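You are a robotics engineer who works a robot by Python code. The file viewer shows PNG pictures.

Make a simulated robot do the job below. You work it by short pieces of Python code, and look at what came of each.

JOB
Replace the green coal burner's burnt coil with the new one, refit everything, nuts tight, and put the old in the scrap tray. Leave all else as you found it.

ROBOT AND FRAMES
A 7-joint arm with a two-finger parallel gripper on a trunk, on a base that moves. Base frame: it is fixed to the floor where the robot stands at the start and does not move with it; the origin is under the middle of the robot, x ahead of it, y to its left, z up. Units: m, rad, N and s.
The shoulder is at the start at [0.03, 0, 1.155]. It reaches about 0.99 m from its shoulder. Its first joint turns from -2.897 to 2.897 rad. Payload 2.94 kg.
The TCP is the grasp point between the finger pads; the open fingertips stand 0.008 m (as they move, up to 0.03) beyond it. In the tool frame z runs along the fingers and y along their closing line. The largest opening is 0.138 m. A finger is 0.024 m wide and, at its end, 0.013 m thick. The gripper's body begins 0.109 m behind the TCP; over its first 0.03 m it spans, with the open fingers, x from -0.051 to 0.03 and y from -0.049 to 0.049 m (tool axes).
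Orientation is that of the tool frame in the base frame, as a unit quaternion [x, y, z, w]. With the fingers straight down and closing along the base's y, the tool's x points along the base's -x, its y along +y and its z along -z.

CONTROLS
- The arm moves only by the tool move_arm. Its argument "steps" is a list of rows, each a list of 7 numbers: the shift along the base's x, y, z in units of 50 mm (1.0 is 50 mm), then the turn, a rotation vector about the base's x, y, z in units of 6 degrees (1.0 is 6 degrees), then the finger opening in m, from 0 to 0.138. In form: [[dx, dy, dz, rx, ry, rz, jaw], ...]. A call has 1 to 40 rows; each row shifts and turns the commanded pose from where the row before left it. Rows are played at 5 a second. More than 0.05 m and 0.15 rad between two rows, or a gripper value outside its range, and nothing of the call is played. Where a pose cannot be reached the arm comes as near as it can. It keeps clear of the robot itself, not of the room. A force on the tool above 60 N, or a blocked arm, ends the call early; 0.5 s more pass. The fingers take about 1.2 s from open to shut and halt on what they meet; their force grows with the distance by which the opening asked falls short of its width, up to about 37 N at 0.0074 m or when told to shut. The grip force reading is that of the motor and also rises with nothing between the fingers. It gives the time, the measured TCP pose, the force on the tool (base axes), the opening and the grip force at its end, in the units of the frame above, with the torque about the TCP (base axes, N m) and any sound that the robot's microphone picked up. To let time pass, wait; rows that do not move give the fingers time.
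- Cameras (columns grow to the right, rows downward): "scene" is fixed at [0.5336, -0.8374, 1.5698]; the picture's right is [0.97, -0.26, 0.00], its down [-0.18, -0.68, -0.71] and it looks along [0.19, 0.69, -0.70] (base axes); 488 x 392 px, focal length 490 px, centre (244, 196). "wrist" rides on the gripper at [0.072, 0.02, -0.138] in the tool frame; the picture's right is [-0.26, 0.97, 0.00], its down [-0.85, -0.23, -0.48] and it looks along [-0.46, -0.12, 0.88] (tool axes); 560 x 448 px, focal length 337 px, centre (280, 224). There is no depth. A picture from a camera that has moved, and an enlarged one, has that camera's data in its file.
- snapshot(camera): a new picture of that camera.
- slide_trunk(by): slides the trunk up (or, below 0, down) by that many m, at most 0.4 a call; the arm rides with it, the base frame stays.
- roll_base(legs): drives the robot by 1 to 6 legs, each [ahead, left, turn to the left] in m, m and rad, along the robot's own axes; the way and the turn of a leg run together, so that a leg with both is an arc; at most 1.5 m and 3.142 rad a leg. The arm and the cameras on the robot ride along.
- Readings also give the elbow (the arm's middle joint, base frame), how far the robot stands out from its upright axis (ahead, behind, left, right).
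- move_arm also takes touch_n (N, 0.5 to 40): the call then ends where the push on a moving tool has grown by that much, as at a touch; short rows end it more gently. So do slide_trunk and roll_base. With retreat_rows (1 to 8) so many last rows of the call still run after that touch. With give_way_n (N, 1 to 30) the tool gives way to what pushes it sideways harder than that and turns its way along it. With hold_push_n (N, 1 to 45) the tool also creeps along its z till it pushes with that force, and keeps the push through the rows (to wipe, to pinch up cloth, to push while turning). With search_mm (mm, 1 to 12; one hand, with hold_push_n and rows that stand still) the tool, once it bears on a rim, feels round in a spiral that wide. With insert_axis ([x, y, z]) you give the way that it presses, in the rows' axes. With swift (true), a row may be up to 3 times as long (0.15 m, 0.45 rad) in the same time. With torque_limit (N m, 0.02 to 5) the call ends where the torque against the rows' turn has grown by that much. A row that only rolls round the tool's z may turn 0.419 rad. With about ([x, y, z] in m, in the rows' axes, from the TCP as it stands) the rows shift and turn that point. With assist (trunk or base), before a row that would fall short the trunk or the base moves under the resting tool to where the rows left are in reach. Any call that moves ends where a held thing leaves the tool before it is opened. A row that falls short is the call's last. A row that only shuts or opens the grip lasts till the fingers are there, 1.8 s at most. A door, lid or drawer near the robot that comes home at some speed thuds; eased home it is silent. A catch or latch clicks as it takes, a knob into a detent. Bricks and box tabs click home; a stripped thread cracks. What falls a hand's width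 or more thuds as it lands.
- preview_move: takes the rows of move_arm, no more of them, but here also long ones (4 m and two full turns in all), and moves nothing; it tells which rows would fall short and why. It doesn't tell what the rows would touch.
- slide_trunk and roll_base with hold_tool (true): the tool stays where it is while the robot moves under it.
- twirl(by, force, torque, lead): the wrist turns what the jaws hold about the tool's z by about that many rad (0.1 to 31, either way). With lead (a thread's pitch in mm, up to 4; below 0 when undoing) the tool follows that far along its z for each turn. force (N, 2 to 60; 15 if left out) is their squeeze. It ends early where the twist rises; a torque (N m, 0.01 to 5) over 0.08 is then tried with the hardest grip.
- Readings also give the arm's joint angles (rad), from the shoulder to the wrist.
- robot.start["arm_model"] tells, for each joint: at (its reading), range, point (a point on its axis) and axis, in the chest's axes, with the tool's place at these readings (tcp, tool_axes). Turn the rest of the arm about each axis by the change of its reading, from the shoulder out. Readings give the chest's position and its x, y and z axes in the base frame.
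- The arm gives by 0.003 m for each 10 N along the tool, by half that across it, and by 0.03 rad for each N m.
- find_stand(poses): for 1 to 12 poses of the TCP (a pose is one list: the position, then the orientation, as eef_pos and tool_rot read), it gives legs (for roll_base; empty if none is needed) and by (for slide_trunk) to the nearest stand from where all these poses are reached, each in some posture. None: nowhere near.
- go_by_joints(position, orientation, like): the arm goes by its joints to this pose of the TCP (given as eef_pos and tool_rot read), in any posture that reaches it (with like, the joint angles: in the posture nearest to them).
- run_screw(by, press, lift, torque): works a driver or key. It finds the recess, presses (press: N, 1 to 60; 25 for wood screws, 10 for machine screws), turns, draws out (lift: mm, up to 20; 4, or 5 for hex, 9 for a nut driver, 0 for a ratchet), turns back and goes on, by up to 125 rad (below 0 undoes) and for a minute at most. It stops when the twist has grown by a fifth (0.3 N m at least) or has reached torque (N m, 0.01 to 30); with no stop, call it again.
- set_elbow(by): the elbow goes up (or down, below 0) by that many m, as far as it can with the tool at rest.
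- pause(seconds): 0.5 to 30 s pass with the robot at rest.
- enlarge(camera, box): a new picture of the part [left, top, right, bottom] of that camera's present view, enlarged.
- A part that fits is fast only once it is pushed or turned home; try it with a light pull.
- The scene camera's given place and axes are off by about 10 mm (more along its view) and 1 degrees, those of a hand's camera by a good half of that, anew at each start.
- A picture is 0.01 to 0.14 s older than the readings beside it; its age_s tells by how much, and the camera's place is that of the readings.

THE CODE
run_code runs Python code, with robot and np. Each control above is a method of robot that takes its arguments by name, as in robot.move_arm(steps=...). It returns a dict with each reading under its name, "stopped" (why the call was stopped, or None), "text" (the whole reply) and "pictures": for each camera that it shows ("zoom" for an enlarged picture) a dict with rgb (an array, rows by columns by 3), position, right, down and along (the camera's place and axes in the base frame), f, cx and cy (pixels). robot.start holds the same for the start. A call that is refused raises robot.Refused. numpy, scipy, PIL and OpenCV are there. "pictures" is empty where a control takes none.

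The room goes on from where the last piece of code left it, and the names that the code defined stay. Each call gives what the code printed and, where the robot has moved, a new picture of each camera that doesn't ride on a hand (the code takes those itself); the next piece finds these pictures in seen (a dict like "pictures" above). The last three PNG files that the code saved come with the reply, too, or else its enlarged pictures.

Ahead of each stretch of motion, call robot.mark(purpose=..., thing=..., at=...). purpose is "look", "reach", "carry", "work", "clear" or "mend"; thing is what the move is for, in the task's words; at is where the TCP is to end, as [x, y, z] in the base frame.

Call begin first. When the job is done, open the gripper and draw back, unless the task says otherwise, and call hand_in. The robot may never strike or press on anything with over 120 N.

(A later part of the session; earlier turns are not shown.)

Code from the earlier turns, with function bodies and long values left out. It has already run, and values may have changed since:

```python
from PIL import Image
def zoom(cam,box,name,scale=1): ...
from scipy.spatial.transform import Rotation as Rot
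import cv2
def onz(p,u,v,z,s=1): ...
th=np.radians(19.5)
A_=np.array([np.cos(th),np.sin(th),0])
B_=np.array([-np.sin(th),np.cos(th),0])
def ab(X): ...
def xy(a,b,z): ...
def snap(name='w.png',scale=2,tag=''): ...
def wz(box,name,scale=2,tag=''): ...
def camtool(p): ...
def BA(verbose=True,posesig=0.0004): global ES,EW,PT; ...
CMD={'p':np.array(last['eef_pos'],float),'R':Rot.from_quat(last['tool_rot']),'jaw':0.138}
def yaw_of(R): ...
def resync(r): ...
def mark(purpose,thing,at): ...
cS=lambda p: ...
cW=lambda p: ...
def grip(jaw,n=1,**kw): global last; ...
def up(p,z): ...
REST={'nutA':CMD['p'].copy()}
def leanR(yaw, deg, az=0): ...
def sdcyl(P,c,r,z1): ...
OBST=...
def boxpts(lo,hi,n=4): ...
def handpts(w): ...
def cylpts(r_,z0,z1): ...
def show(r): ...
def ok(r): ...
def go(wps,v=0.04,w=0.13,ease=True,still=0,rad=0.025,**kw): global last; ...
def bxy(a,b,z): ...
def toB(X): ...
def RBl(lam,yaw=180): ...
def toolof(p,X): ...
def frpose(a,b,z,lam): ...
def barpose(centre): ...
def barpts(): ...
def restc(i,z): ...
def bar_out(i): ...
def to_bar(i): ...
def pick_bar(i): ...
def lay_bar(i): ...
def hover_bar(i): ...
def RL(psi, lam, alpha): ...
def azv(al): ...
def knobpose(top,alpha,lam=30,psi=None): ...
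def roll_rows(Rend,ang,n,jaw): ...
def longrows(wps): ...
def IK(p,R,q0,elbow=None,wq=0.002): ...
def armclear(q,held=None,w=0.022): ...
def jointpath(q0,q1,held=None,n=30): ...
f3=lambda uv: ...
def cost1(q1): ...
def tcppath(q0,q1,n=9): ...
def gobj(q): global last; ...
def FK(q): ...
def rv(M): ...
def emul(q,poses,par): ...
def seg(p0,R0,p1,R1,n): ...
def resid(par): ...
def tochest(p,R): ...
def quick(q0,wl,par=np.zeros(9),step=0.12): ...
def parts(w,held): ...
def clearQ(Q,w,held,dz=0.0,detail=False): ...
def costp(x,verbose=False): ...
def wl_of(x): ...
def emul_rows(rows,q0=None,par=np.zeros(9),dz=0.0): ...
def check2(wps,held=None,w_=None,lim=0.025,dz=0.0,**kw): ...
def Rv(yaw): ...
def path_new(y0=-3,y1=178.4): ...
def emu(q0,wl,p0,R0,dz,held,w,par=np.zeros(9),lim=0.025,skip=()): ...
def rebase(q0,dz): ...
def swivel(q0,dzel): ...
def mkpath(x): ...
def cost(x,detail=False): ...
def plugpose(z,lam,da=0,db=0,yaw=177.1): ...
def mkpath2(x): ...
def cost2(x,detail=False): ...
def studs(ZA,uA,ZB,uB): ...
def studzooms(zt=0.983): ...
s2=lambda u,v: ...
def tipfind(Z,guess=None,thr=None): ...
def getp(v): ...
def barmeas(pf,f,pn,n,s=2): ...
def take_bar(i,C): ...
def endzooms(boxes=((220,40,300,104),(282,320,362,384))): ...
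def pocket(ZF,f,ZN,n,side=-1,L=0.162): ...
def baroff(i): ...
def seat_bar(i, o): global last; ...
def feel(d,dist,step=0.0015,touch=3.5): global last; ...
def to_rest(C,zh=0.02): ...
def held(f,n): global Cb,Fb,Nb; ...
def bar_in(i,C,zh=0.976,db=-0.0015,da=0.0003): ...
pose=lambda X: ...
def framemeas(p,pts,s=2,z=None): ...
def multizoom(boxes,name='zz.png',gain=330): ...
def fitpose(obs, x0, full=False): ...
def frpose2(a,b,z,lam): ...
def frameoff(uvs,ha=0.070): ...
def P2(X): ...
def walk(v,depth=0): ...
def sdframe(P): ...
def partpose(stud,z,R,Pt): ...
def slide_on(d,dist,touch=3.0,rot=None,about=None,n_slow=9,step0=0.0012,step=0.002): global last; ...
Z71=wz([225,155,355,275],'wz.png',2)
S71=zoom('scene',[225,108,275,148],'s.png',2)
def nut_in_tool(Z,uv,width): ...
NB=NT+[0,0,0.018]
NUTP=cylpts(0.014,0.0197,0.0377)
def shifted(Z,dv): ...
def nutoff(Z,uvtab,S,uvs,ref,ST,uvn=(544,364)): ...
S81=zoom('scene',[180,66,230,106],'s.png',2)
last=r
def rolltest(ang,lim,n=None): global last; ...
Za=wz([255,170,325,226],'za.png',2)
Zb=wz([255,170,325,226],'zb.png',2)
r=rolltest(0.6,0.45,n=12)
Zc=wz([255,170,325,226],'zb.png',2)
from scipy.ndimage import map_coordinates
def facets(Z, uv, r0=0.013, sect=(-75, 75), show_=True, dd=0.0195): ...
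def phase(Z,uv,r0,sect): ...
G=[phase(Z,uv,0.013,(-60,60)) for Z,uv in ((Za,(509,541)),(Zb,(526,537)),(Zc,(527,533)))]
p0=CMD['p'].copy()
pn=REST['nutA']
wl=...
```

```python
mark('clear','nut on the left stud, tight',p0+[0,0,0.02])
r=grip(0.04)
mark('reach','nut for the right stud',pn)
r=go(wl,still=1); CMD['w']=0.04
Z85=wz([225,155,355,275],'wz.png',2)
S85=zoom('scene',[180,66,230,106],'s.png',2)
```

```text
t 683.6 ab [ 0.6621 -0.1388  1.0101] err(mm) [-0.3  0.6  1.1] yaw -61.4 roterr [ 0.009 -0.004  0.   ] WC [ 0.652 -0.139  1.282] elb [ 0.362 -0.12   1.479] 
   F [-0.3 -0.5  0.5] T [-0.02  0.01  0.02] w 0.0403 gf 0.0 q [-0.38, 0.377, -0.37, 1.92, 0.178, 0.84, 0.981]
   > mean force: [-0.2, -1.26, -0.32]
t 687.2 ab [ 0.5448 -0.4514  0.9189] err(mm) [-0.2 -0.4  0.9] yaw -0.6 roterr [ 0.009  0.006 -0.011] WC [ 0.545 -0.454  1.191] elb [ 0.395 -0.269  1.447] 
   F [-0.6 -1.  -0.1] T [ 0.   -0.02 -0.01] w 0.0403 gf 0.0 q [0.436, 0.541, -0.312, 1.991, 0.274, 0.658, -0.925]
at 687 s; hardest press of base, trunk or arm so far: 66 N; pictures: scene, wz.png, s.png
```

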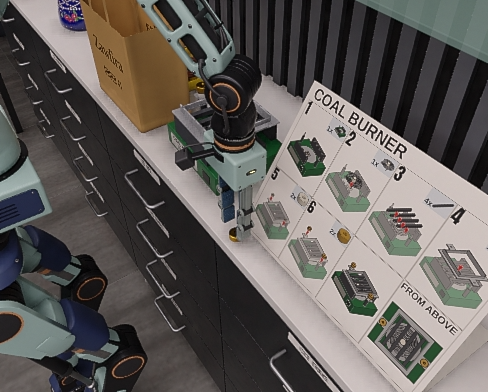

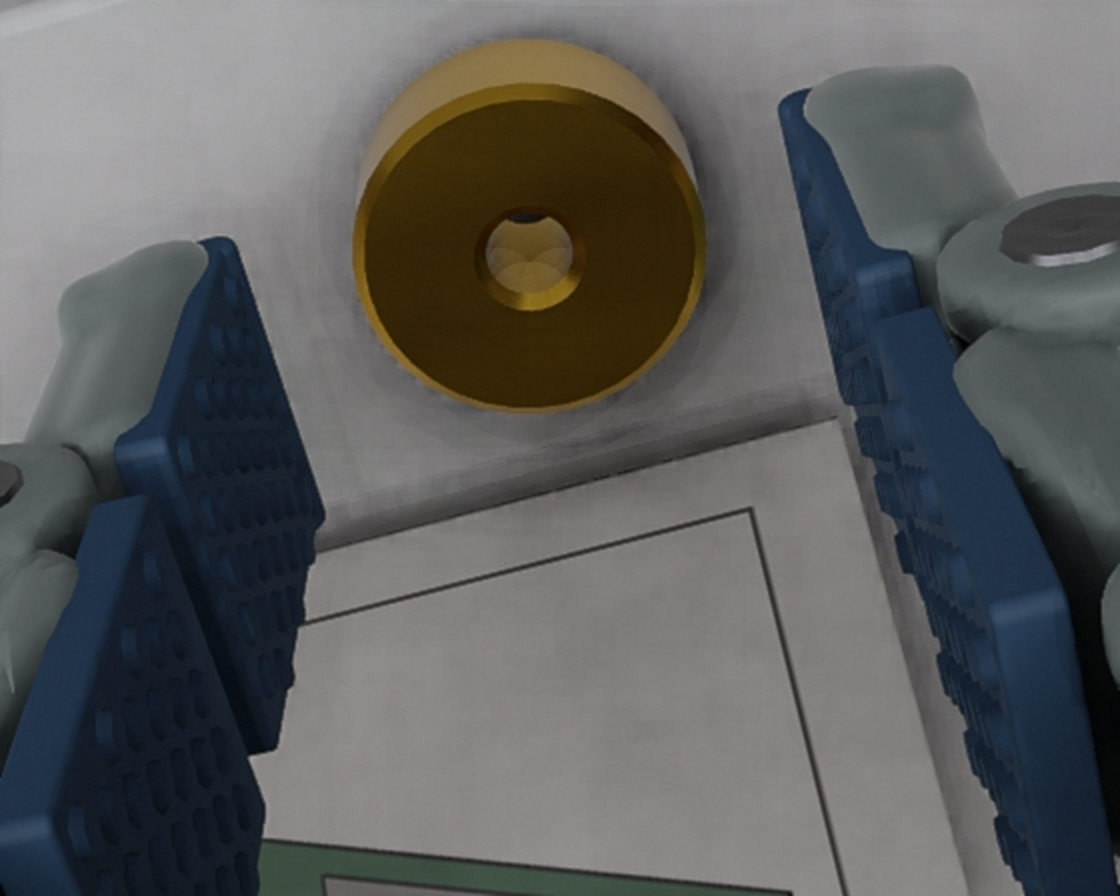

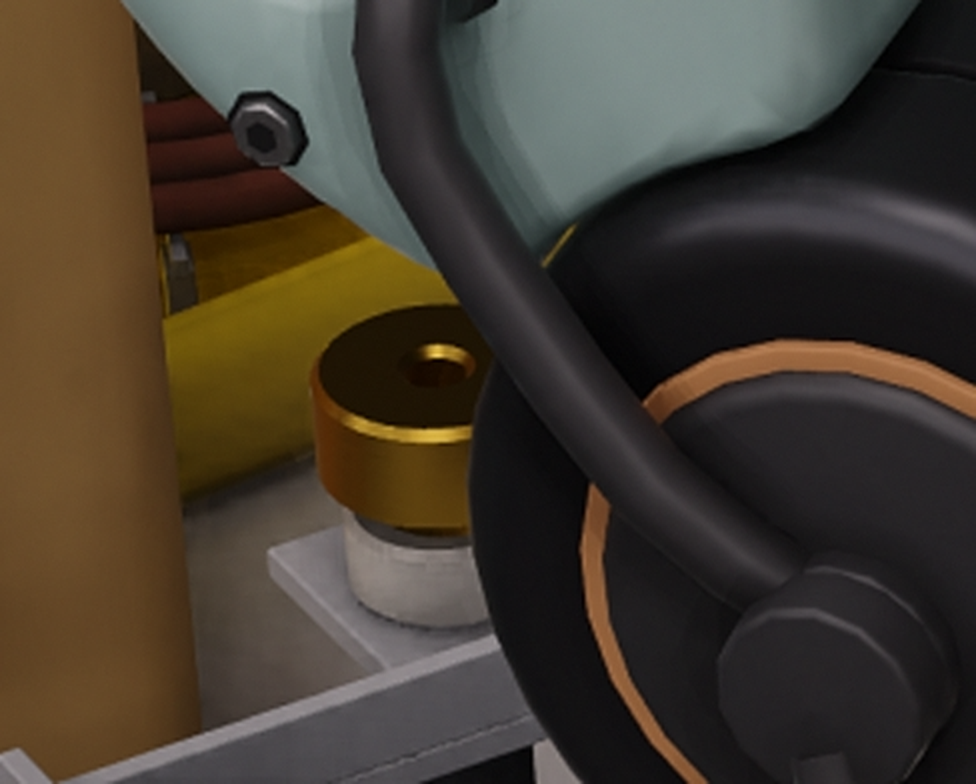

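```python
def subshift(A,B,box):
    a=A['rgb'][box[1]:box[3],box[0]:box[2]].astype(np.float32).mean(2); b=B['rgb'][box[1]:box[3],box[0]:box[2]].astype(np.float32).mean(2)
    W=np.eye(2,3,dtype=np.float32); _,W=cv2.findTransformECC(a,b,W,cv2.MOTION_TRANSLATION,(3,200,1e-6),None,3); return np.round(W[:,2],2)
print('nut',subshift(S81,S85,(160,165,232,228)),'tab',subshift(S81,S85,(125,262,200,335)),' (1 mm = 3.8 px)')
Xn=onz(cW(Z85),530,258,0.877,2); t,Rm=camtool(Z85); print(ab(Xn),ab(t)); nut_in_tool(Z85,(530,258),354)
CMD['R']=Rot.from_quat(last['tool_rot'])
d=up(Xn,0.896)-t; print(ab(d))
r=go([(CMD['p']+d*[0.6,0.6,0.45],Rv(0),0.038,0.007),(CMD['p']+d*[0.6,0.6,1],None,0.036,0.007)],still=1)
Z86=wz([225,155,355,275],'wz.png',2); t,Rm=camtool(Z86); print(ab(t))
```

```text
nut [0.07 0.02] tab [-0.25  0.04]  (1 mm = 3.8 px)
[ 0.5446 -0.4503  0.877 ] [ 0.5447 -0.4499  0.9176]
nut in tool [-0.55 -0.94 42.22] alt [array([ 9.2,  1.2, 18. ]), array([ 8.8,  1.1, 19. ])]
[-0.0001 -0.0004 -0.0216]
t 688.3 ab [ 0.5441 -0.4508  0.8958] err(mm) [-0.7  0.4 -0.6] yaw 0.2 roterr [-0.002 -0.002  0.003] WC [ 0.544 -0.45   1.168] elb [ 0.406 -0.277  1.439] 
   F [ 0.6 -0.   0. ] T [0.   0.   0.02] w 0.0369 gf 0.0 q [0.447, 0.581, -0.293, 2.002, 0.284, 0.595, -0.944]
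[ 0.545  -0.4516  0.8964]
at 688 s; hardest press of base, trunk or arm so far: 66 N; pictures: scene, wz.png
```

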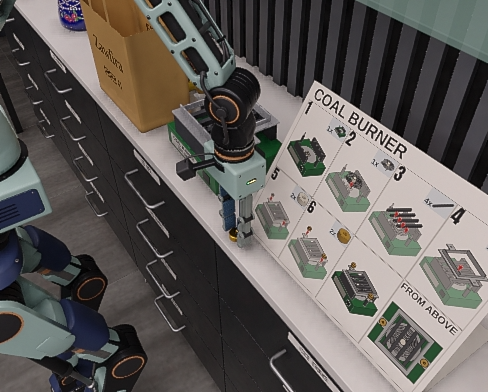

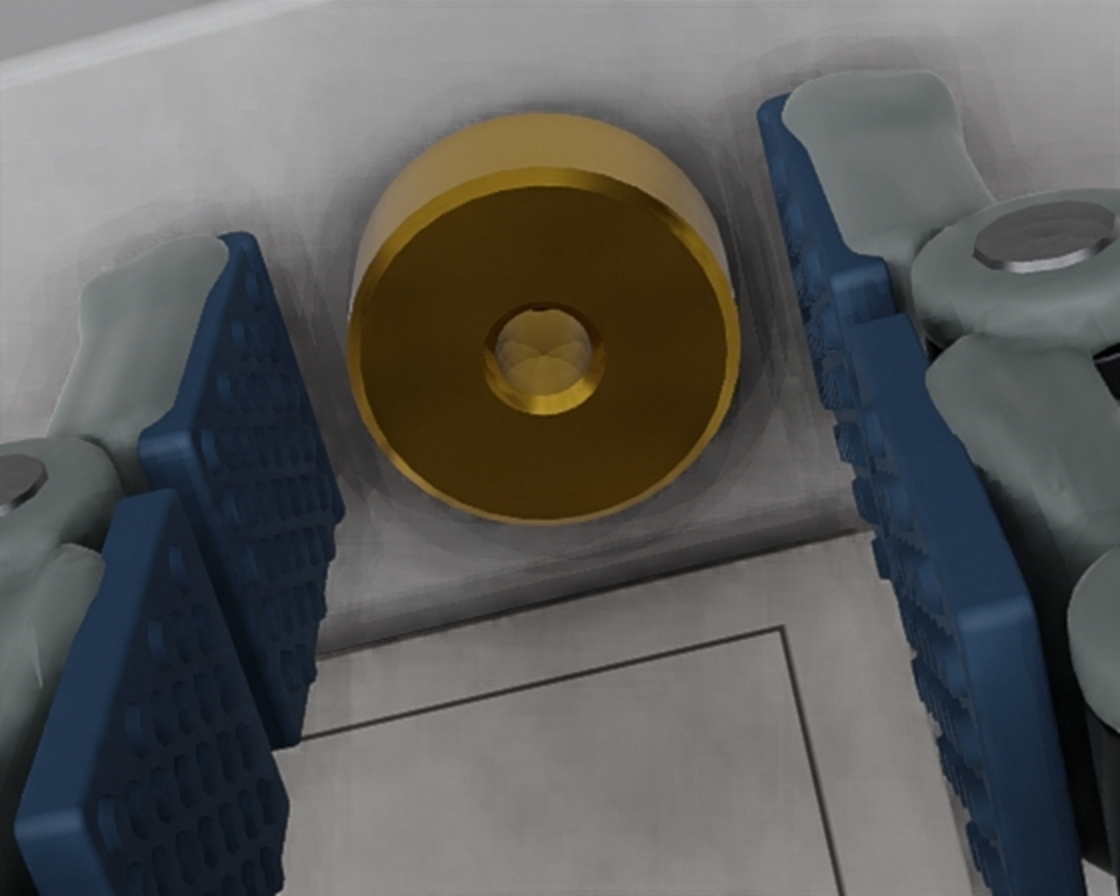

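```python
d=xy(-0.0005,0,0)
r=robot.move_arm(steps=[list(d/0.05)+[0,0,0,0.036],[0,0,0,0,0,0,0.036],[0,0,0,0,0,0,0.0225],[0,0,0,0,0,0,0.0225]]); last=r; CMD['p']=CMD['p']+d; CMD['jaw']=0.0225; CMD['w']=0.028; show(r)
Z87=wz([225,155,355,275],'wz.png',2); t,Rm=camtool(Z87); print(ab(t))
p0=CMD['p'].copy()
wl=[(p0+[0,0,0.03]-0.002*A_,None,None,0.012),(xy(0.548,-0.43,0.99),Rv(15),None,0.035),(xy(0.59,-0.375,1.04),leanR(50,0.8),None,0.035),(xy(0.65,-0.331,1.04),leanR(87,1.6),None,0.03),partpose('nutA',0.990,leanR(90,1.2),NB)+(None,0.004)]
rows=check2(wl,NUTP,0.028,lim=0.02,rad=0.02)
```

```text
t 689.6 ab [ 0.5439 -0.4507  0.896 ] err(mm) [-0.4  0.5 -0.4] yaw 0.2 roterr [-0.002 -0.002  0.003] WC [ 0.543 -0.45   1.168] elb [ 0.405 -0.277  1.439] 
   F [ 0.   0.9 -0.6] T [ 0.01 -0.01 -0.03] w 0.0279 gf 21.6 q [0.449, 0.581, -0.293, 2.002, 0.286, 0.595, -0.944]
   > mean force: [-0.02, 0.32, 0.05]
[ 0.5448 -0.4516  0.8966]
19 rows q [ 0.34  0.39  0.    1.81  0.01  0.92 -1.92] elb [ 0.366 -0.225  1.479] minq2 0.29 dq 0.05 {'fore-shelf': (12, 18), 'link7-shelf': (16, 18), 'WC-shelf': (12, 18), 'held-board': (9, 0), 'finger-board': (15, 0), 'held-studA': (4, 18), 'finger-studA': (16, 18), 'held-counter': (5, 0), 'finger-counter': (13, 0), 'held-frame': (17, 18), 'held-spA': (17, 18)}
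19 rows q [ 0.33  0.39 -0.01  1.81  0.01  0.92 -1.93] elb [ 0.366 -0.224  1.479] minq2 0.29 dq 0.05 {'fore-shelf': (12, 18), 'link7-shelf': (16, 18), 'WC-shelf': (12, 18), 'held-board': (9, 0), 'finger-board': (15, 0), 'held-studA': (4, 18), 'finger-studA': (16, 18), 'held-counter': (5, 0), 'finger-counter': (13, 0), 'held-frame': (17, 18), 'held-spA': (17, 18)}
every row is in reach
at 690 s; hardest press of base, trunk or arm so far: 66 N; pictures: scene, wz.png
```

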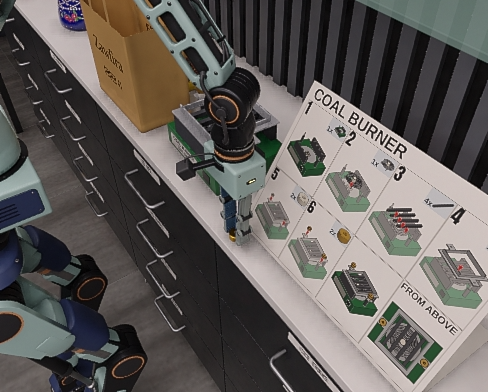

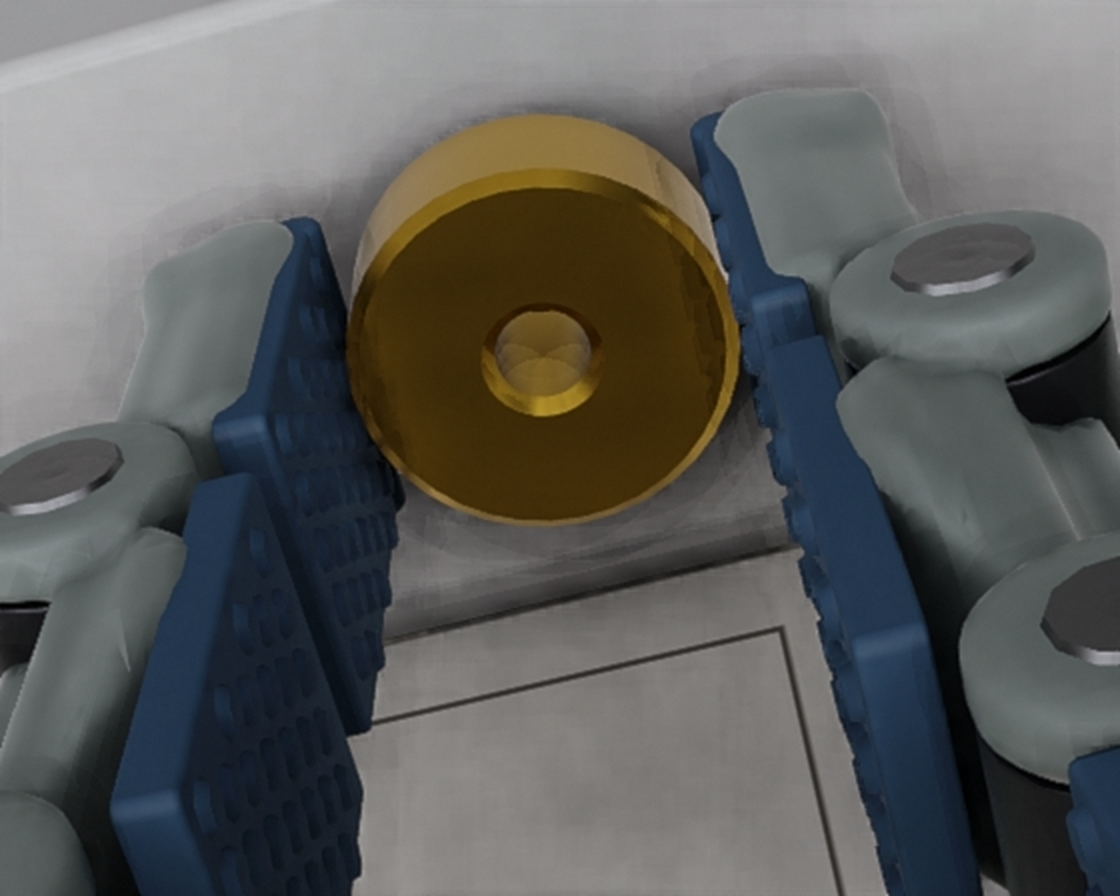

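```python
NT=np.array([0.0009,0,0.0195]); NB=NT+[0,0,0.018]
wl[-1]=partpose('nutA',0.9895,leanR(90,1.0),NB)+(None,0.004)
mark('carry','nut onto the right stud',up(PT['nutA'],1.015))
r=go(wl,still=2,rad=0.02)
Z88=wz([225,155,355,275],'wz.png',2)
S88=zoom('scene',[225,103,275,143],'s.png',2)
Z88b=wz([225,125,355,245],'wz2.png',2)
```

```text
t 693.9 ab [ 0.6538 -0.3274  1.0263] err(mm) [-2.2 -0.4 -0.7] yaw 90.5 roterr [ 0.005 -0.006  0.01 ] WC [ 0.647 -0.328  1.298] elb [ 0.364 -0.222  1.474] 
   F [-0.7 -0.4 -0.9] T [0.02 0.02 0.04] w 0.0279 gf 21.6 q [0.328, 0.382, -0.012, 1.819, 0.019, 0.92, -1.939]
   > mean force: [0.39, 0.02, -0.51]
at 694 s; hardest press of base, trunk or arm so far: 66 N; pictures: scene, wz.png, s.png, wz2.png
```

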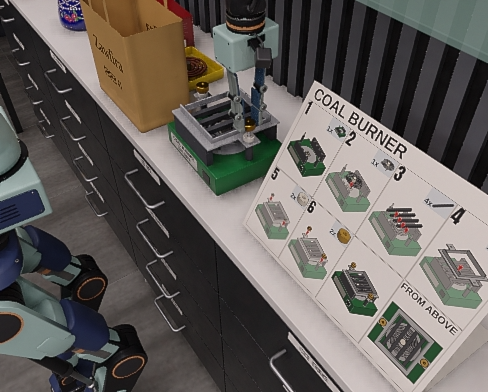

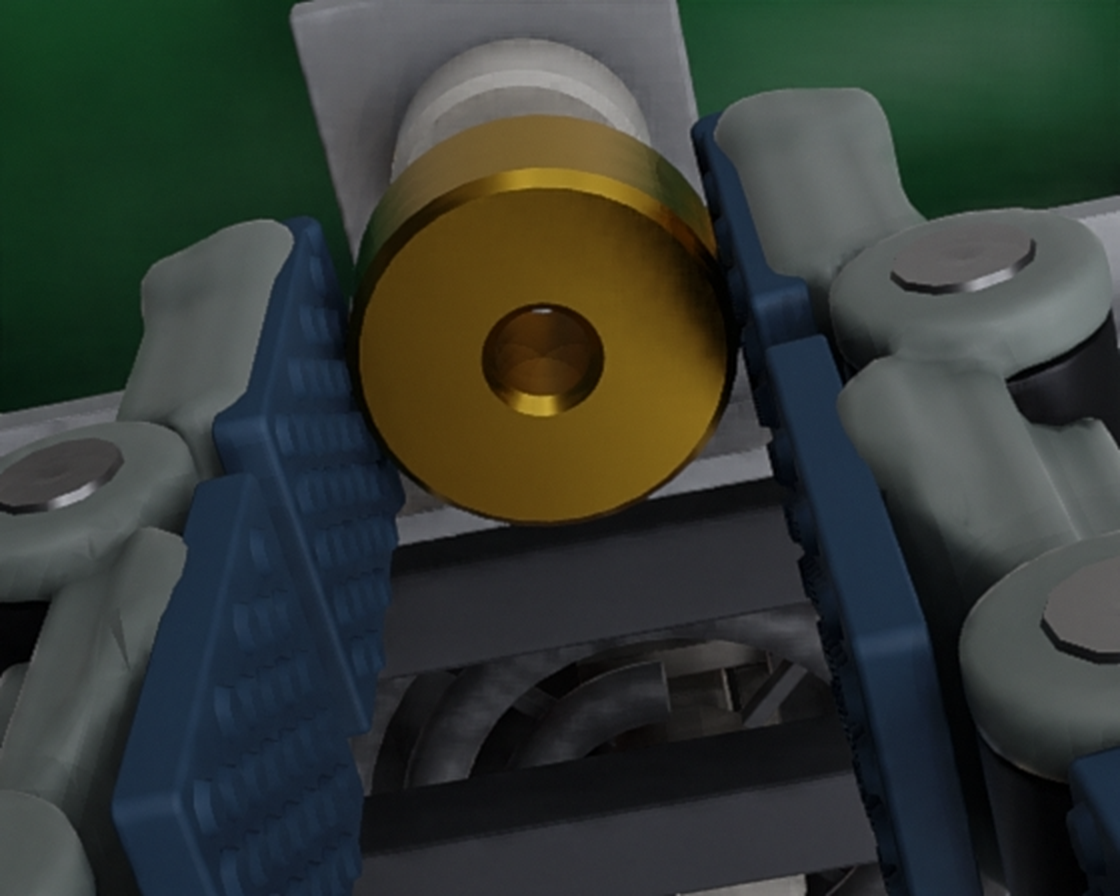

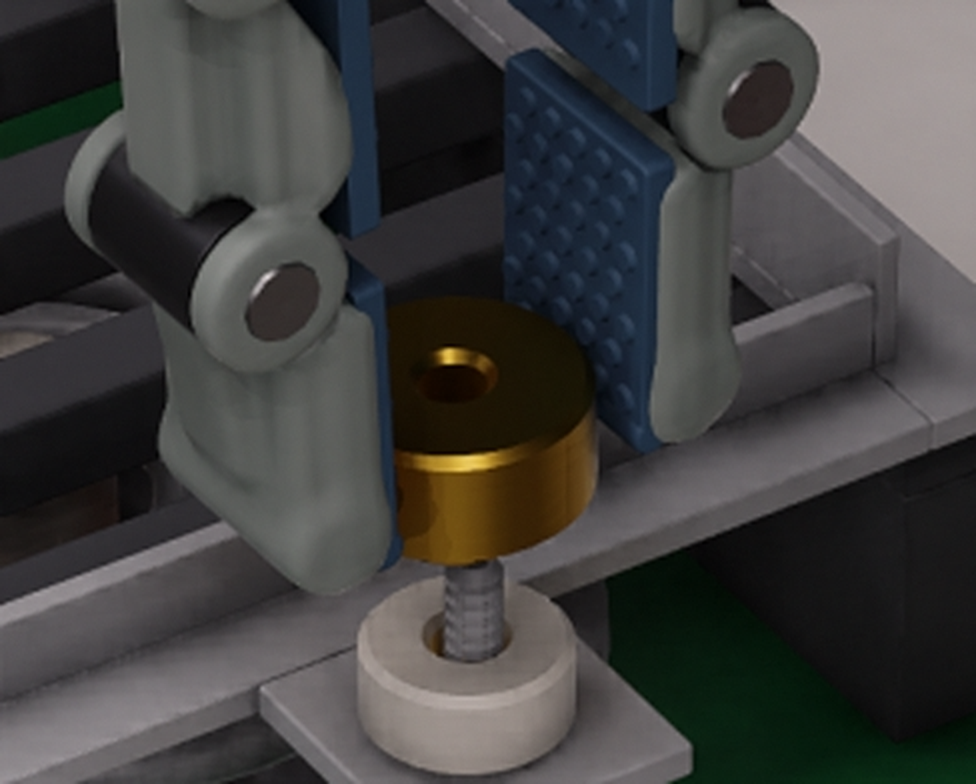

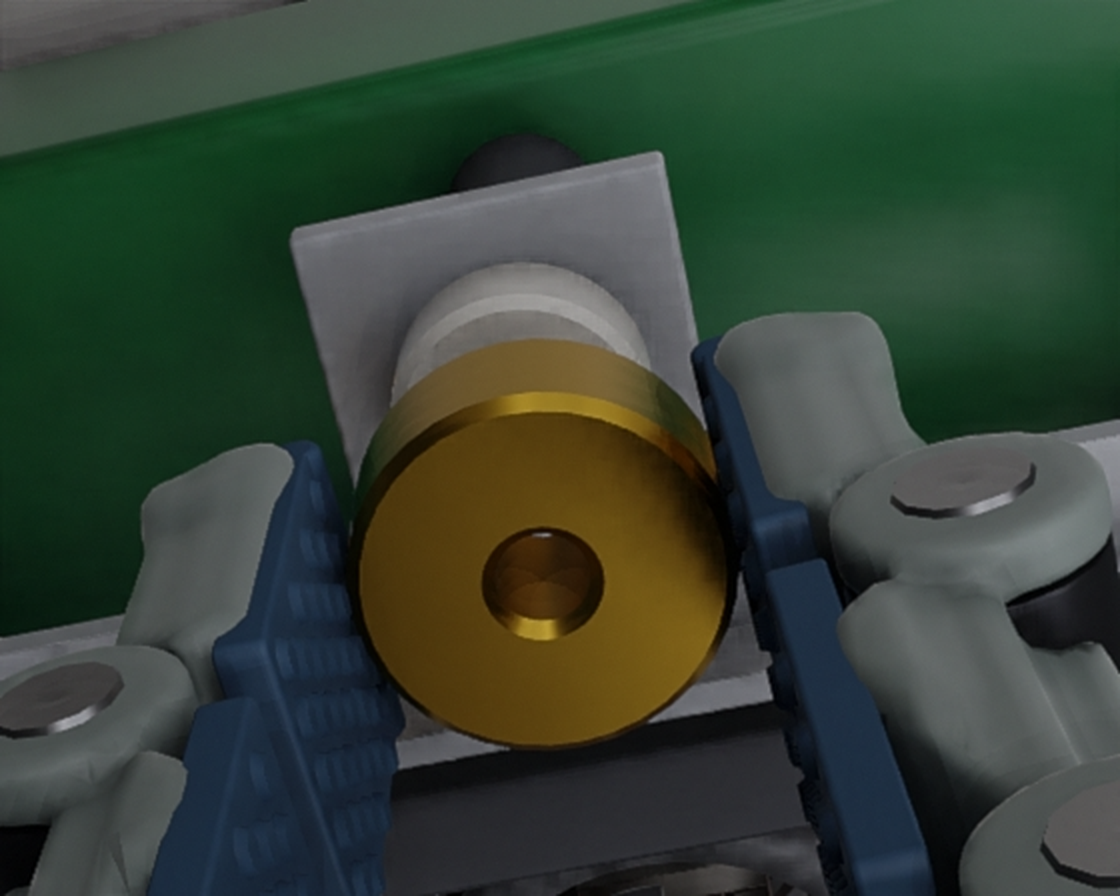

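```python
refA=onz(cW(Z71),303,17,0.9629,2); STA=xy(0.657,-0.3268,0.9833)
o=nutoff(Z88,(291,6),S88,(454,374),refA,STA,uvn=(543,359))
print(ab(onz(cS(S88),473,637,0.9727,2)),ab(onz(cS(S71),474,621,0.9629,2)))
```

```text
shift [-0.0006  0.0011  0.    ] top [ 0.6545 -0.3273  1.0068] [0.0004, 0.0004] tool [ 0.9 -0.3 20.3] off [ 2.1  0.5 -5.5] axis [ 0.024   0.0027 -0.9997]
[ 0.6577 -0.3267  0.9727] [ 0.6574 -0.3274  0.9629]
at 694 s; hardest press of base, trunk or arm so far: 66 N; pictures: none, as the robot has not moved
```

```python
R2=Rot.from_rotvec(B_*np.radians(0.3))*CMD['R']
pb=CMD['p']+CMD['R'].apply(NB)+xy(0.0015,0.0003,-0.003)
r=go([(pb-R2.apply(NB),R2,None,0.0015)],still=1)
Z89=wz([225,155,355,275],'wz.png',2)
S89=zoom('scene',[225,103,275,143],'s.png',2)
```

```text
t 694.9 ab [ 0.6563 -0.3268  1.0235] err(mm) [-1.3 -0.1 -0.5] yaw 90.4 roterr [-0.001 -0.001  0.008] WC [ 0.653 -0.327  1.295] elb [ 0.368 -0.226  1.473] 
   F [ 0.   0.4 -1.2] T [-0.01  0.01 -0.05] w 0.0279 gf 20.8 q [0.323, 0.398, -0.014, 1.801, 0.01, 0.932, -1.93]
at 695 s; hardest press of base, trunk or arm so far: 66 N; pictures: scene, wz.png, s.png
```

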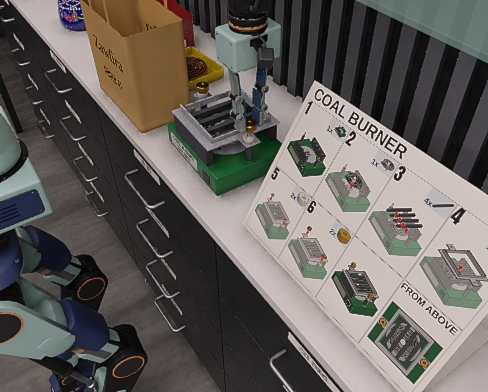

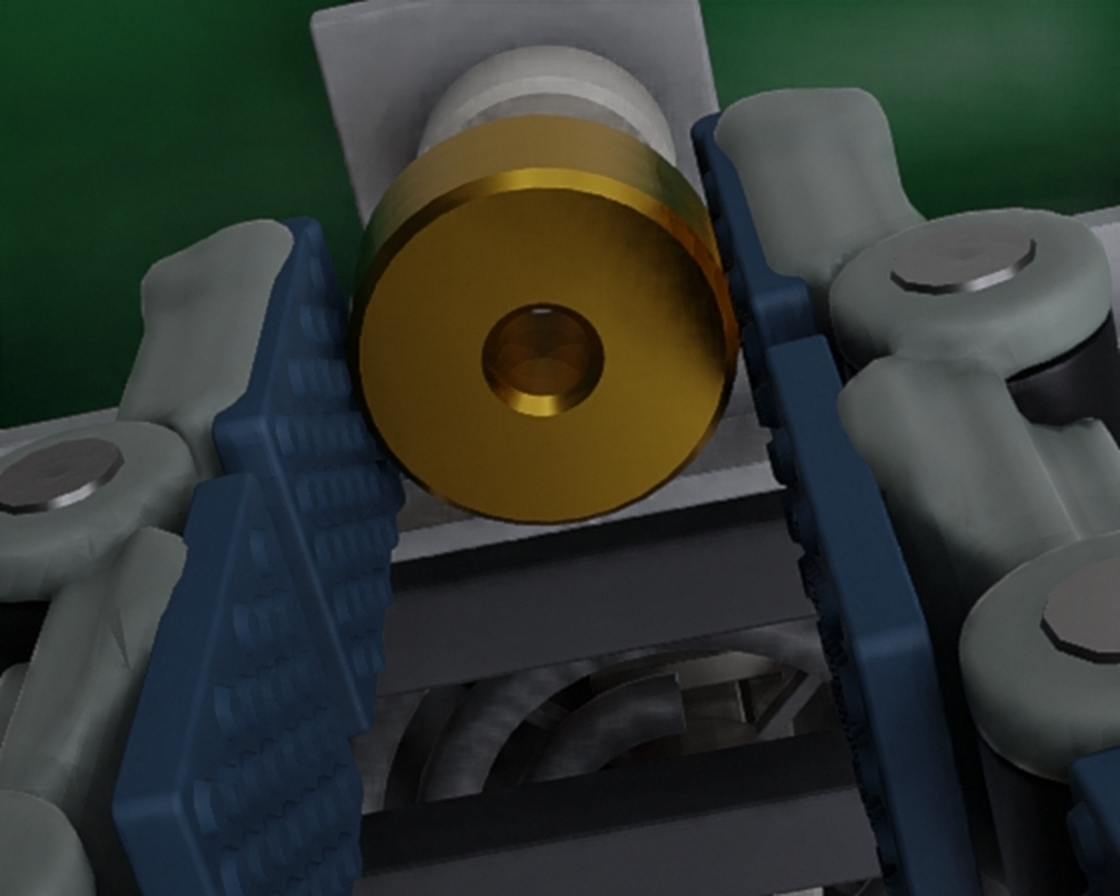

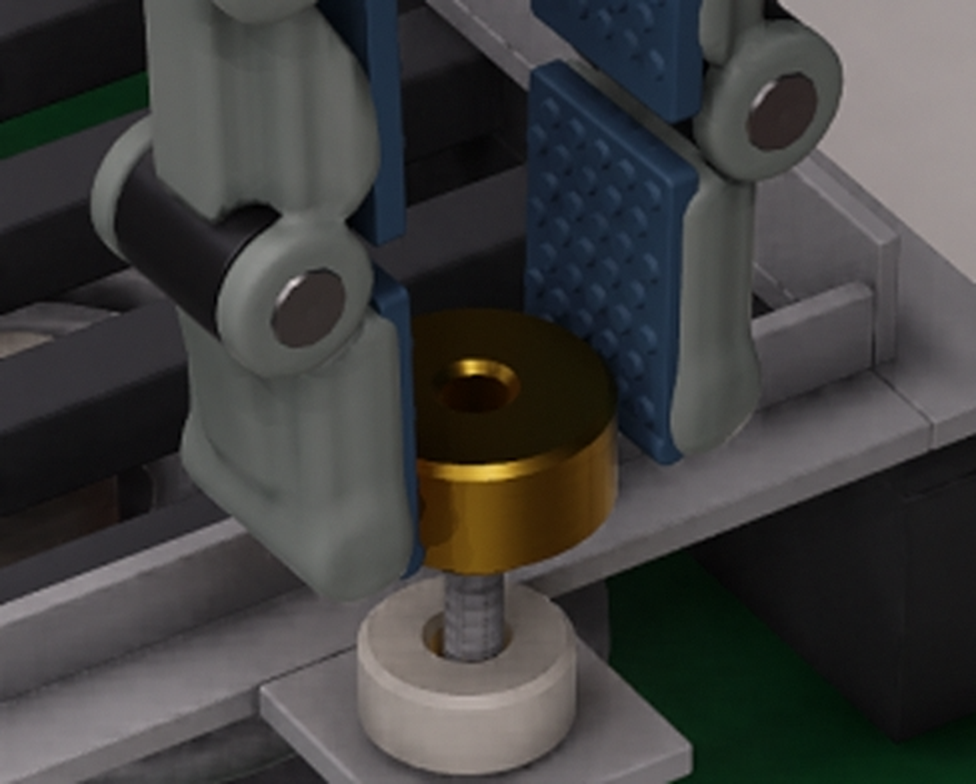

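```python
o=nutoff(Z89,(310,14),S89,(477,385),refA,STA,uvn=(543,359))
if np.hypot(o[0],o[1])<0.0012:
    r=slide_on(0.4*np.array([o[0],o[1],0]),0.014,touch=4,n_slow=14,step0=0.001)
    Z90=wz([225,155,355,275],'wz.png',2); t,Rm=camtool(Z90); print('nut bottom',ab(t+Rm@NB))
    S90=zoom('scene',[225,103,275,143],'s.png',2)
```

```text
shift [-0.0011  0.0006  0.    ] top [ 0.6568 -0.3278  1.0049] [0.0005, 0.0005] tool [ 0.9 -0.4 20.6] off [ 0.   0.9 -3.6] axis [ 0.0131  0.001  -0.9999]
t 697.7 ab [ 0.6581 -0.3272  1.0154] err(mm) [ 0.5 -0.8  3.4] yaw 90.4 roterr [-0.002  0.     0.008] WC [ 0.655 -0.327  1.287] elb [ 0.373 -0.227  1.471] 
   F [-2.4 -3.2 -1.2] T [-0.05  0.06  0.03] w 0.0279 gf 21.3 q [0.321, 0.412, -0.014, 1.81, 0.009, 0.909, -1.925]
   > stopped in row 12: the force on the tool changed by as much as was asked; the commanded pose now lies on the row's line, as far along as the tool got
nut bottom [ 0.6559 -0.3288  0.9773]
at 698 s; hardest press of base, trunk or arm so far: 66 N; pictures: scene, wz.png, s.png
```

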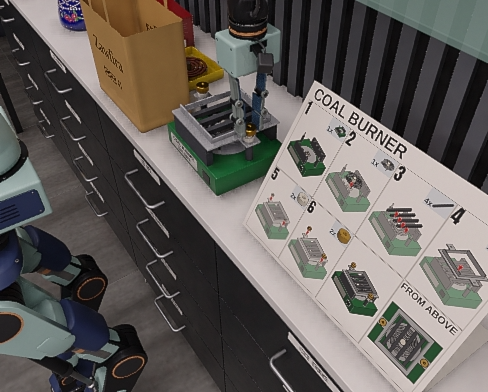

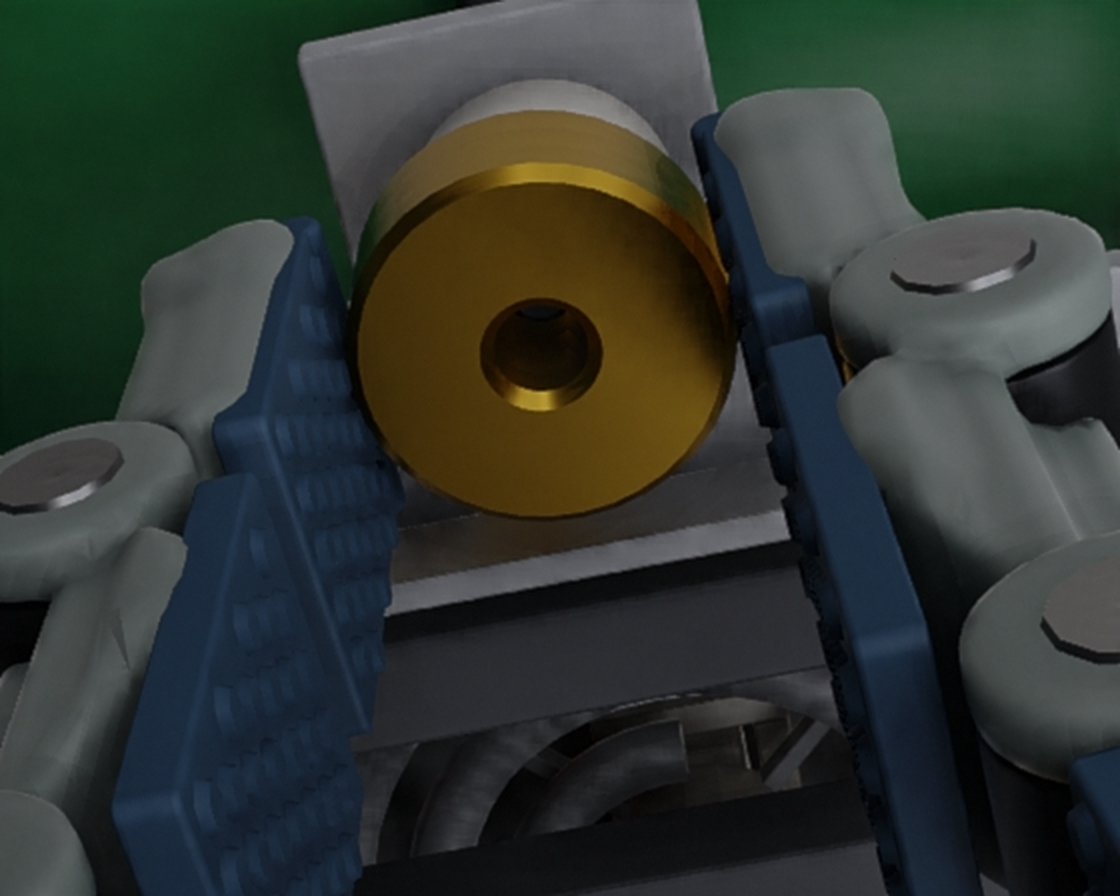

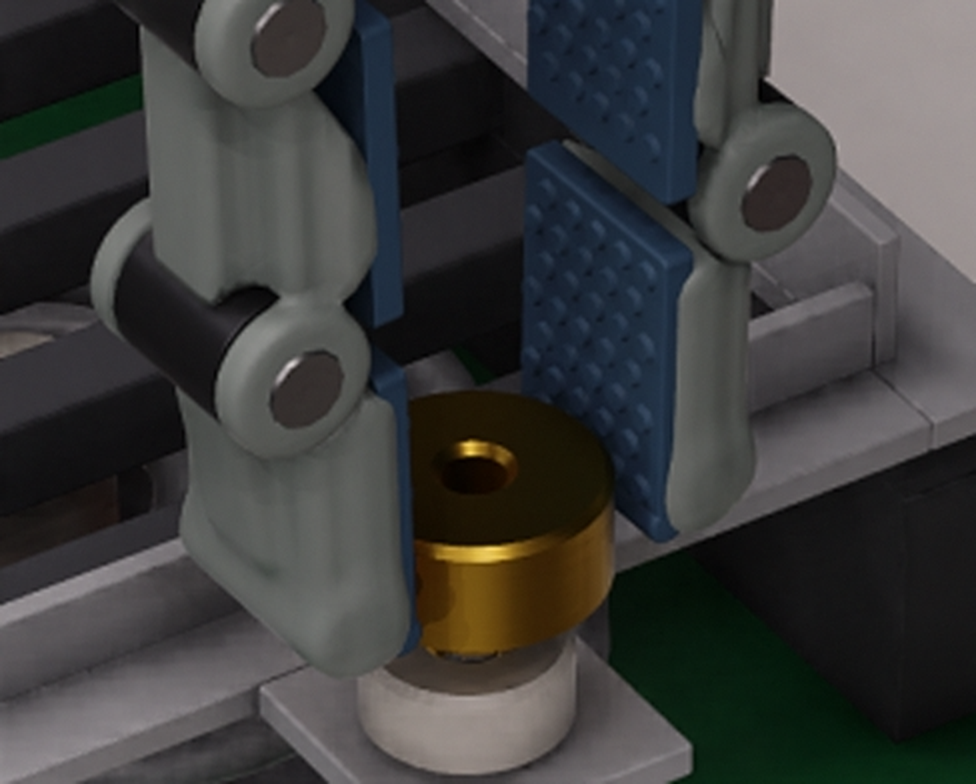

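```python
mark('work','nut on the right stud: screw on',up(PT['nutA'],1.010))
d=xy(-0.0004,-0.0011,-0.0003)
r=robot.move_arm(steps=[[0,0,0,0,0,0,0.033],list(d/0.05)+[0,0,0,0.033],[0,0,0,0,0,0,0.033]]); last=r; CMD['p']=CMD['p']+d; CMD['jaw']=0.033; show(r)
Z91=wz([225,155,355,275],'wz.png',2)
S91=zoom('scene',[225,103,275,143],'s.png',2)
```

```text
t 698.9 ab [ 0.6573 -0.3258  1.0157] err(mm) [-0.   1.7  1. ] yaw 90.5 roterr [ 0.007 -0.001  0.01 ] WC [ 0.653 -0.327  1.288] elb [ 0.371 -0.227  1.472] 
   F [-0.6 -0.2 -0.8] T [ 0.01 -0.   -0.04] w 0.0332 gf 0.1 q [0.328, 0.41, -0.01, 1.813, 0.017, 0.906, -1.936]
at 699 s; hardest press of base, trunk or arm so far: 66 N; pictures: scene, wz.png, s.png
```

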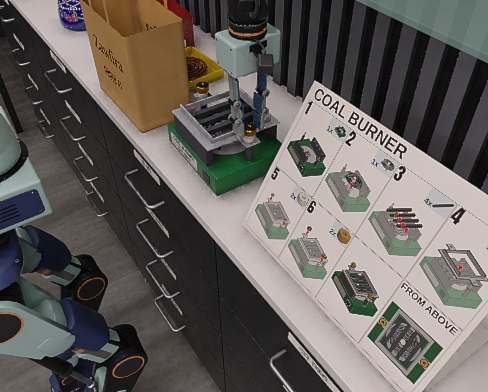

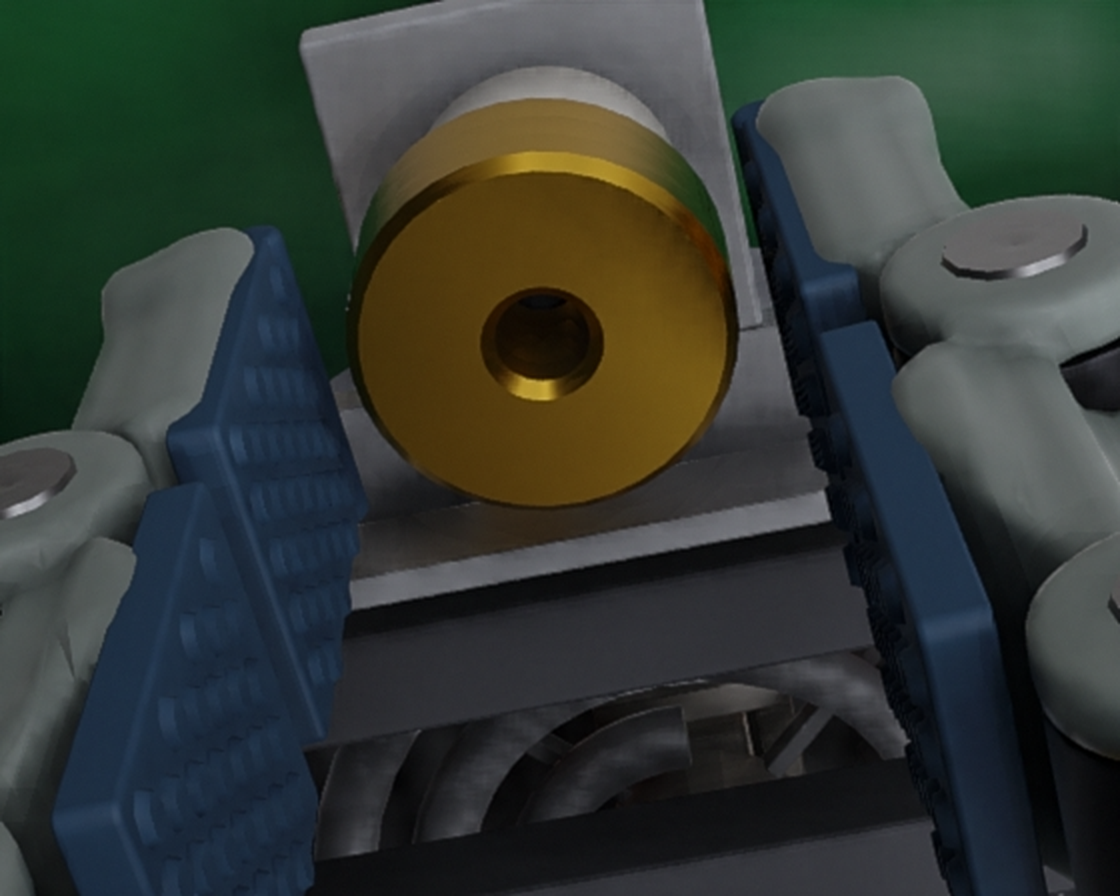

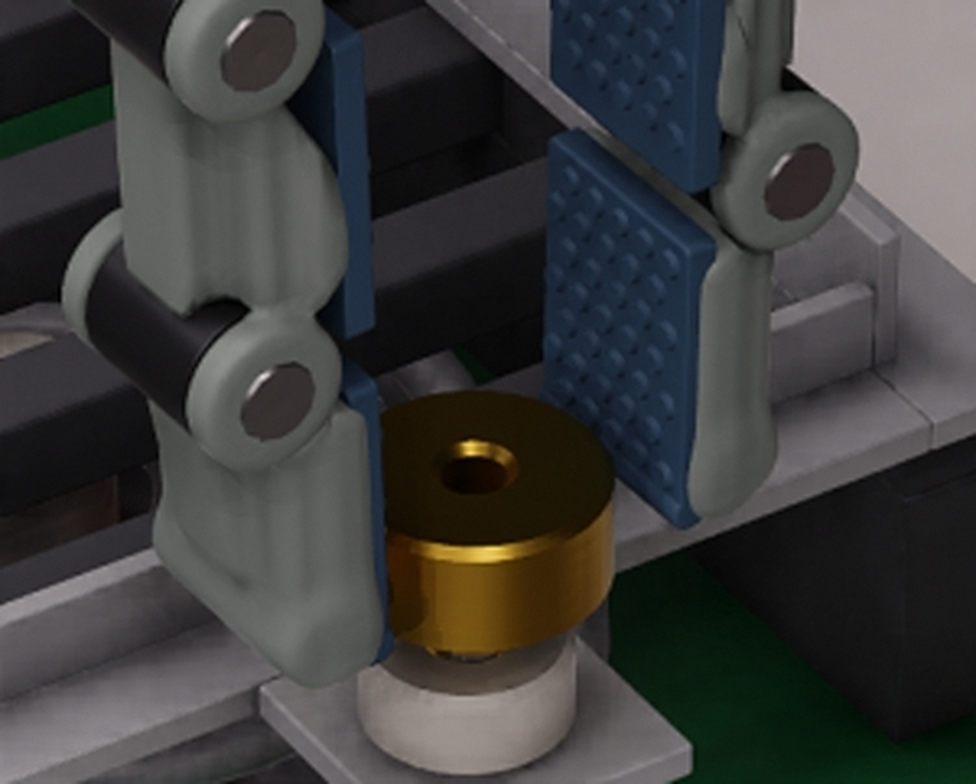

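```python
nut_in_tool(Z91,(542,344),392)
d=xy(0,-0.0013,-0.0007)
r=robot.move_arm(steps=[list(d/0.05)+[0,0,0,0.033],[0,0,0,0,0,0,0.033]]); last=r; CMD['p']=CMD['p']+d; show(r)
Z92=wz([225,155,355,275],'wz.png',2)
```

```text
nut in tool [ 1.25  0.08 21.42] alt [array([ 2.8,  0.4, 18. ]), array([ 2.3,  0.3, 19. ])]
t 699.4 ab [ 0.6576 -0.3289  1.0141] err(mm) [ 0.3 -0.1  0.1] yaw 90.5 roterr [ 0.007 -0.001  0.01 ] WC [ 0.653 -0.331  1.286] elb [ 0.37  -0.226  1.472] 
   F [-0.3  0.   0.1] T [ 0.02 -0.01  0.01] w 0.0332 gf 0.1 q [0.332, 0.414, -0.01, 1.812, 0.017, 0.904, -1.941]
at 699 s; hardest press of base, trunk or arm so far: 66 N; pictures: scene, wz.png
```

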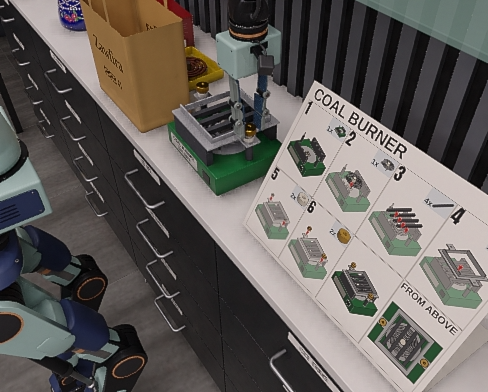

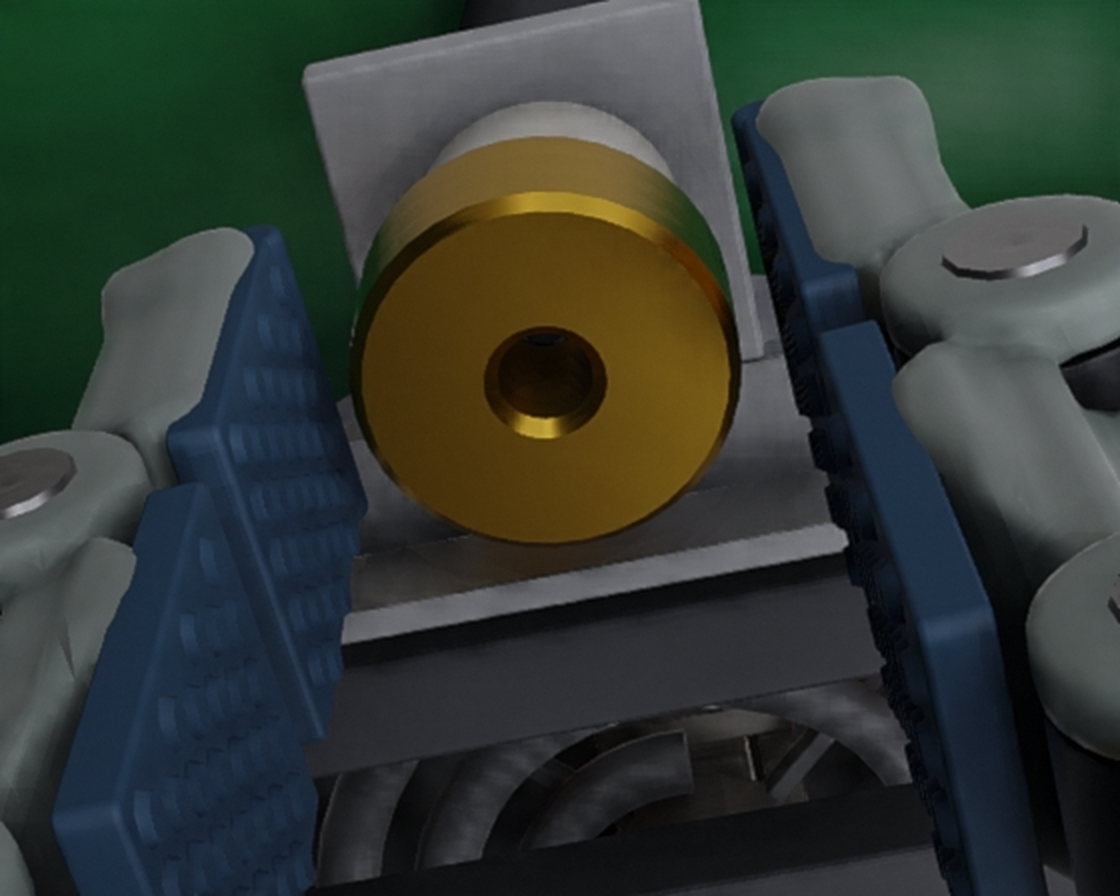

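```python
r=robot.twirl(by=31,force=18,lead=1.0); last=r; resync(r); CMD['jaw']=r['width']; show(r)
W93=snap('w.png',2)
S93=zoom('scene',[225,103,275,143],'s.png',2)
Za=wz([255,170,325,226],'za.png',2)
```

```text
t 767.3 ab [ 0.6566 -0.3277  1.0092] err(mm) [0. 0. 0.] yaw 139.8 roterr [0. 0. 0.] WC [ 0.654 -0.324  1.281] elb [ 0.428 -0.102  1.434] 
   F [-0.4 -1.  -0.3] T [0.01 0.01 0.  ] w 0.0414 gf 0.1 q [-0.417, 0.635, -1.0, 1.813, 0.613, 1.026, 3.014]
   > mean force: [0.08, -0.07, 0.22]
   > fingers rolled: 24.26
   > strokes: 8
at 767 s; hardest press of base, trunk or arm so far: 66 N; pictures: scene, w.png, s.png, za.png
```

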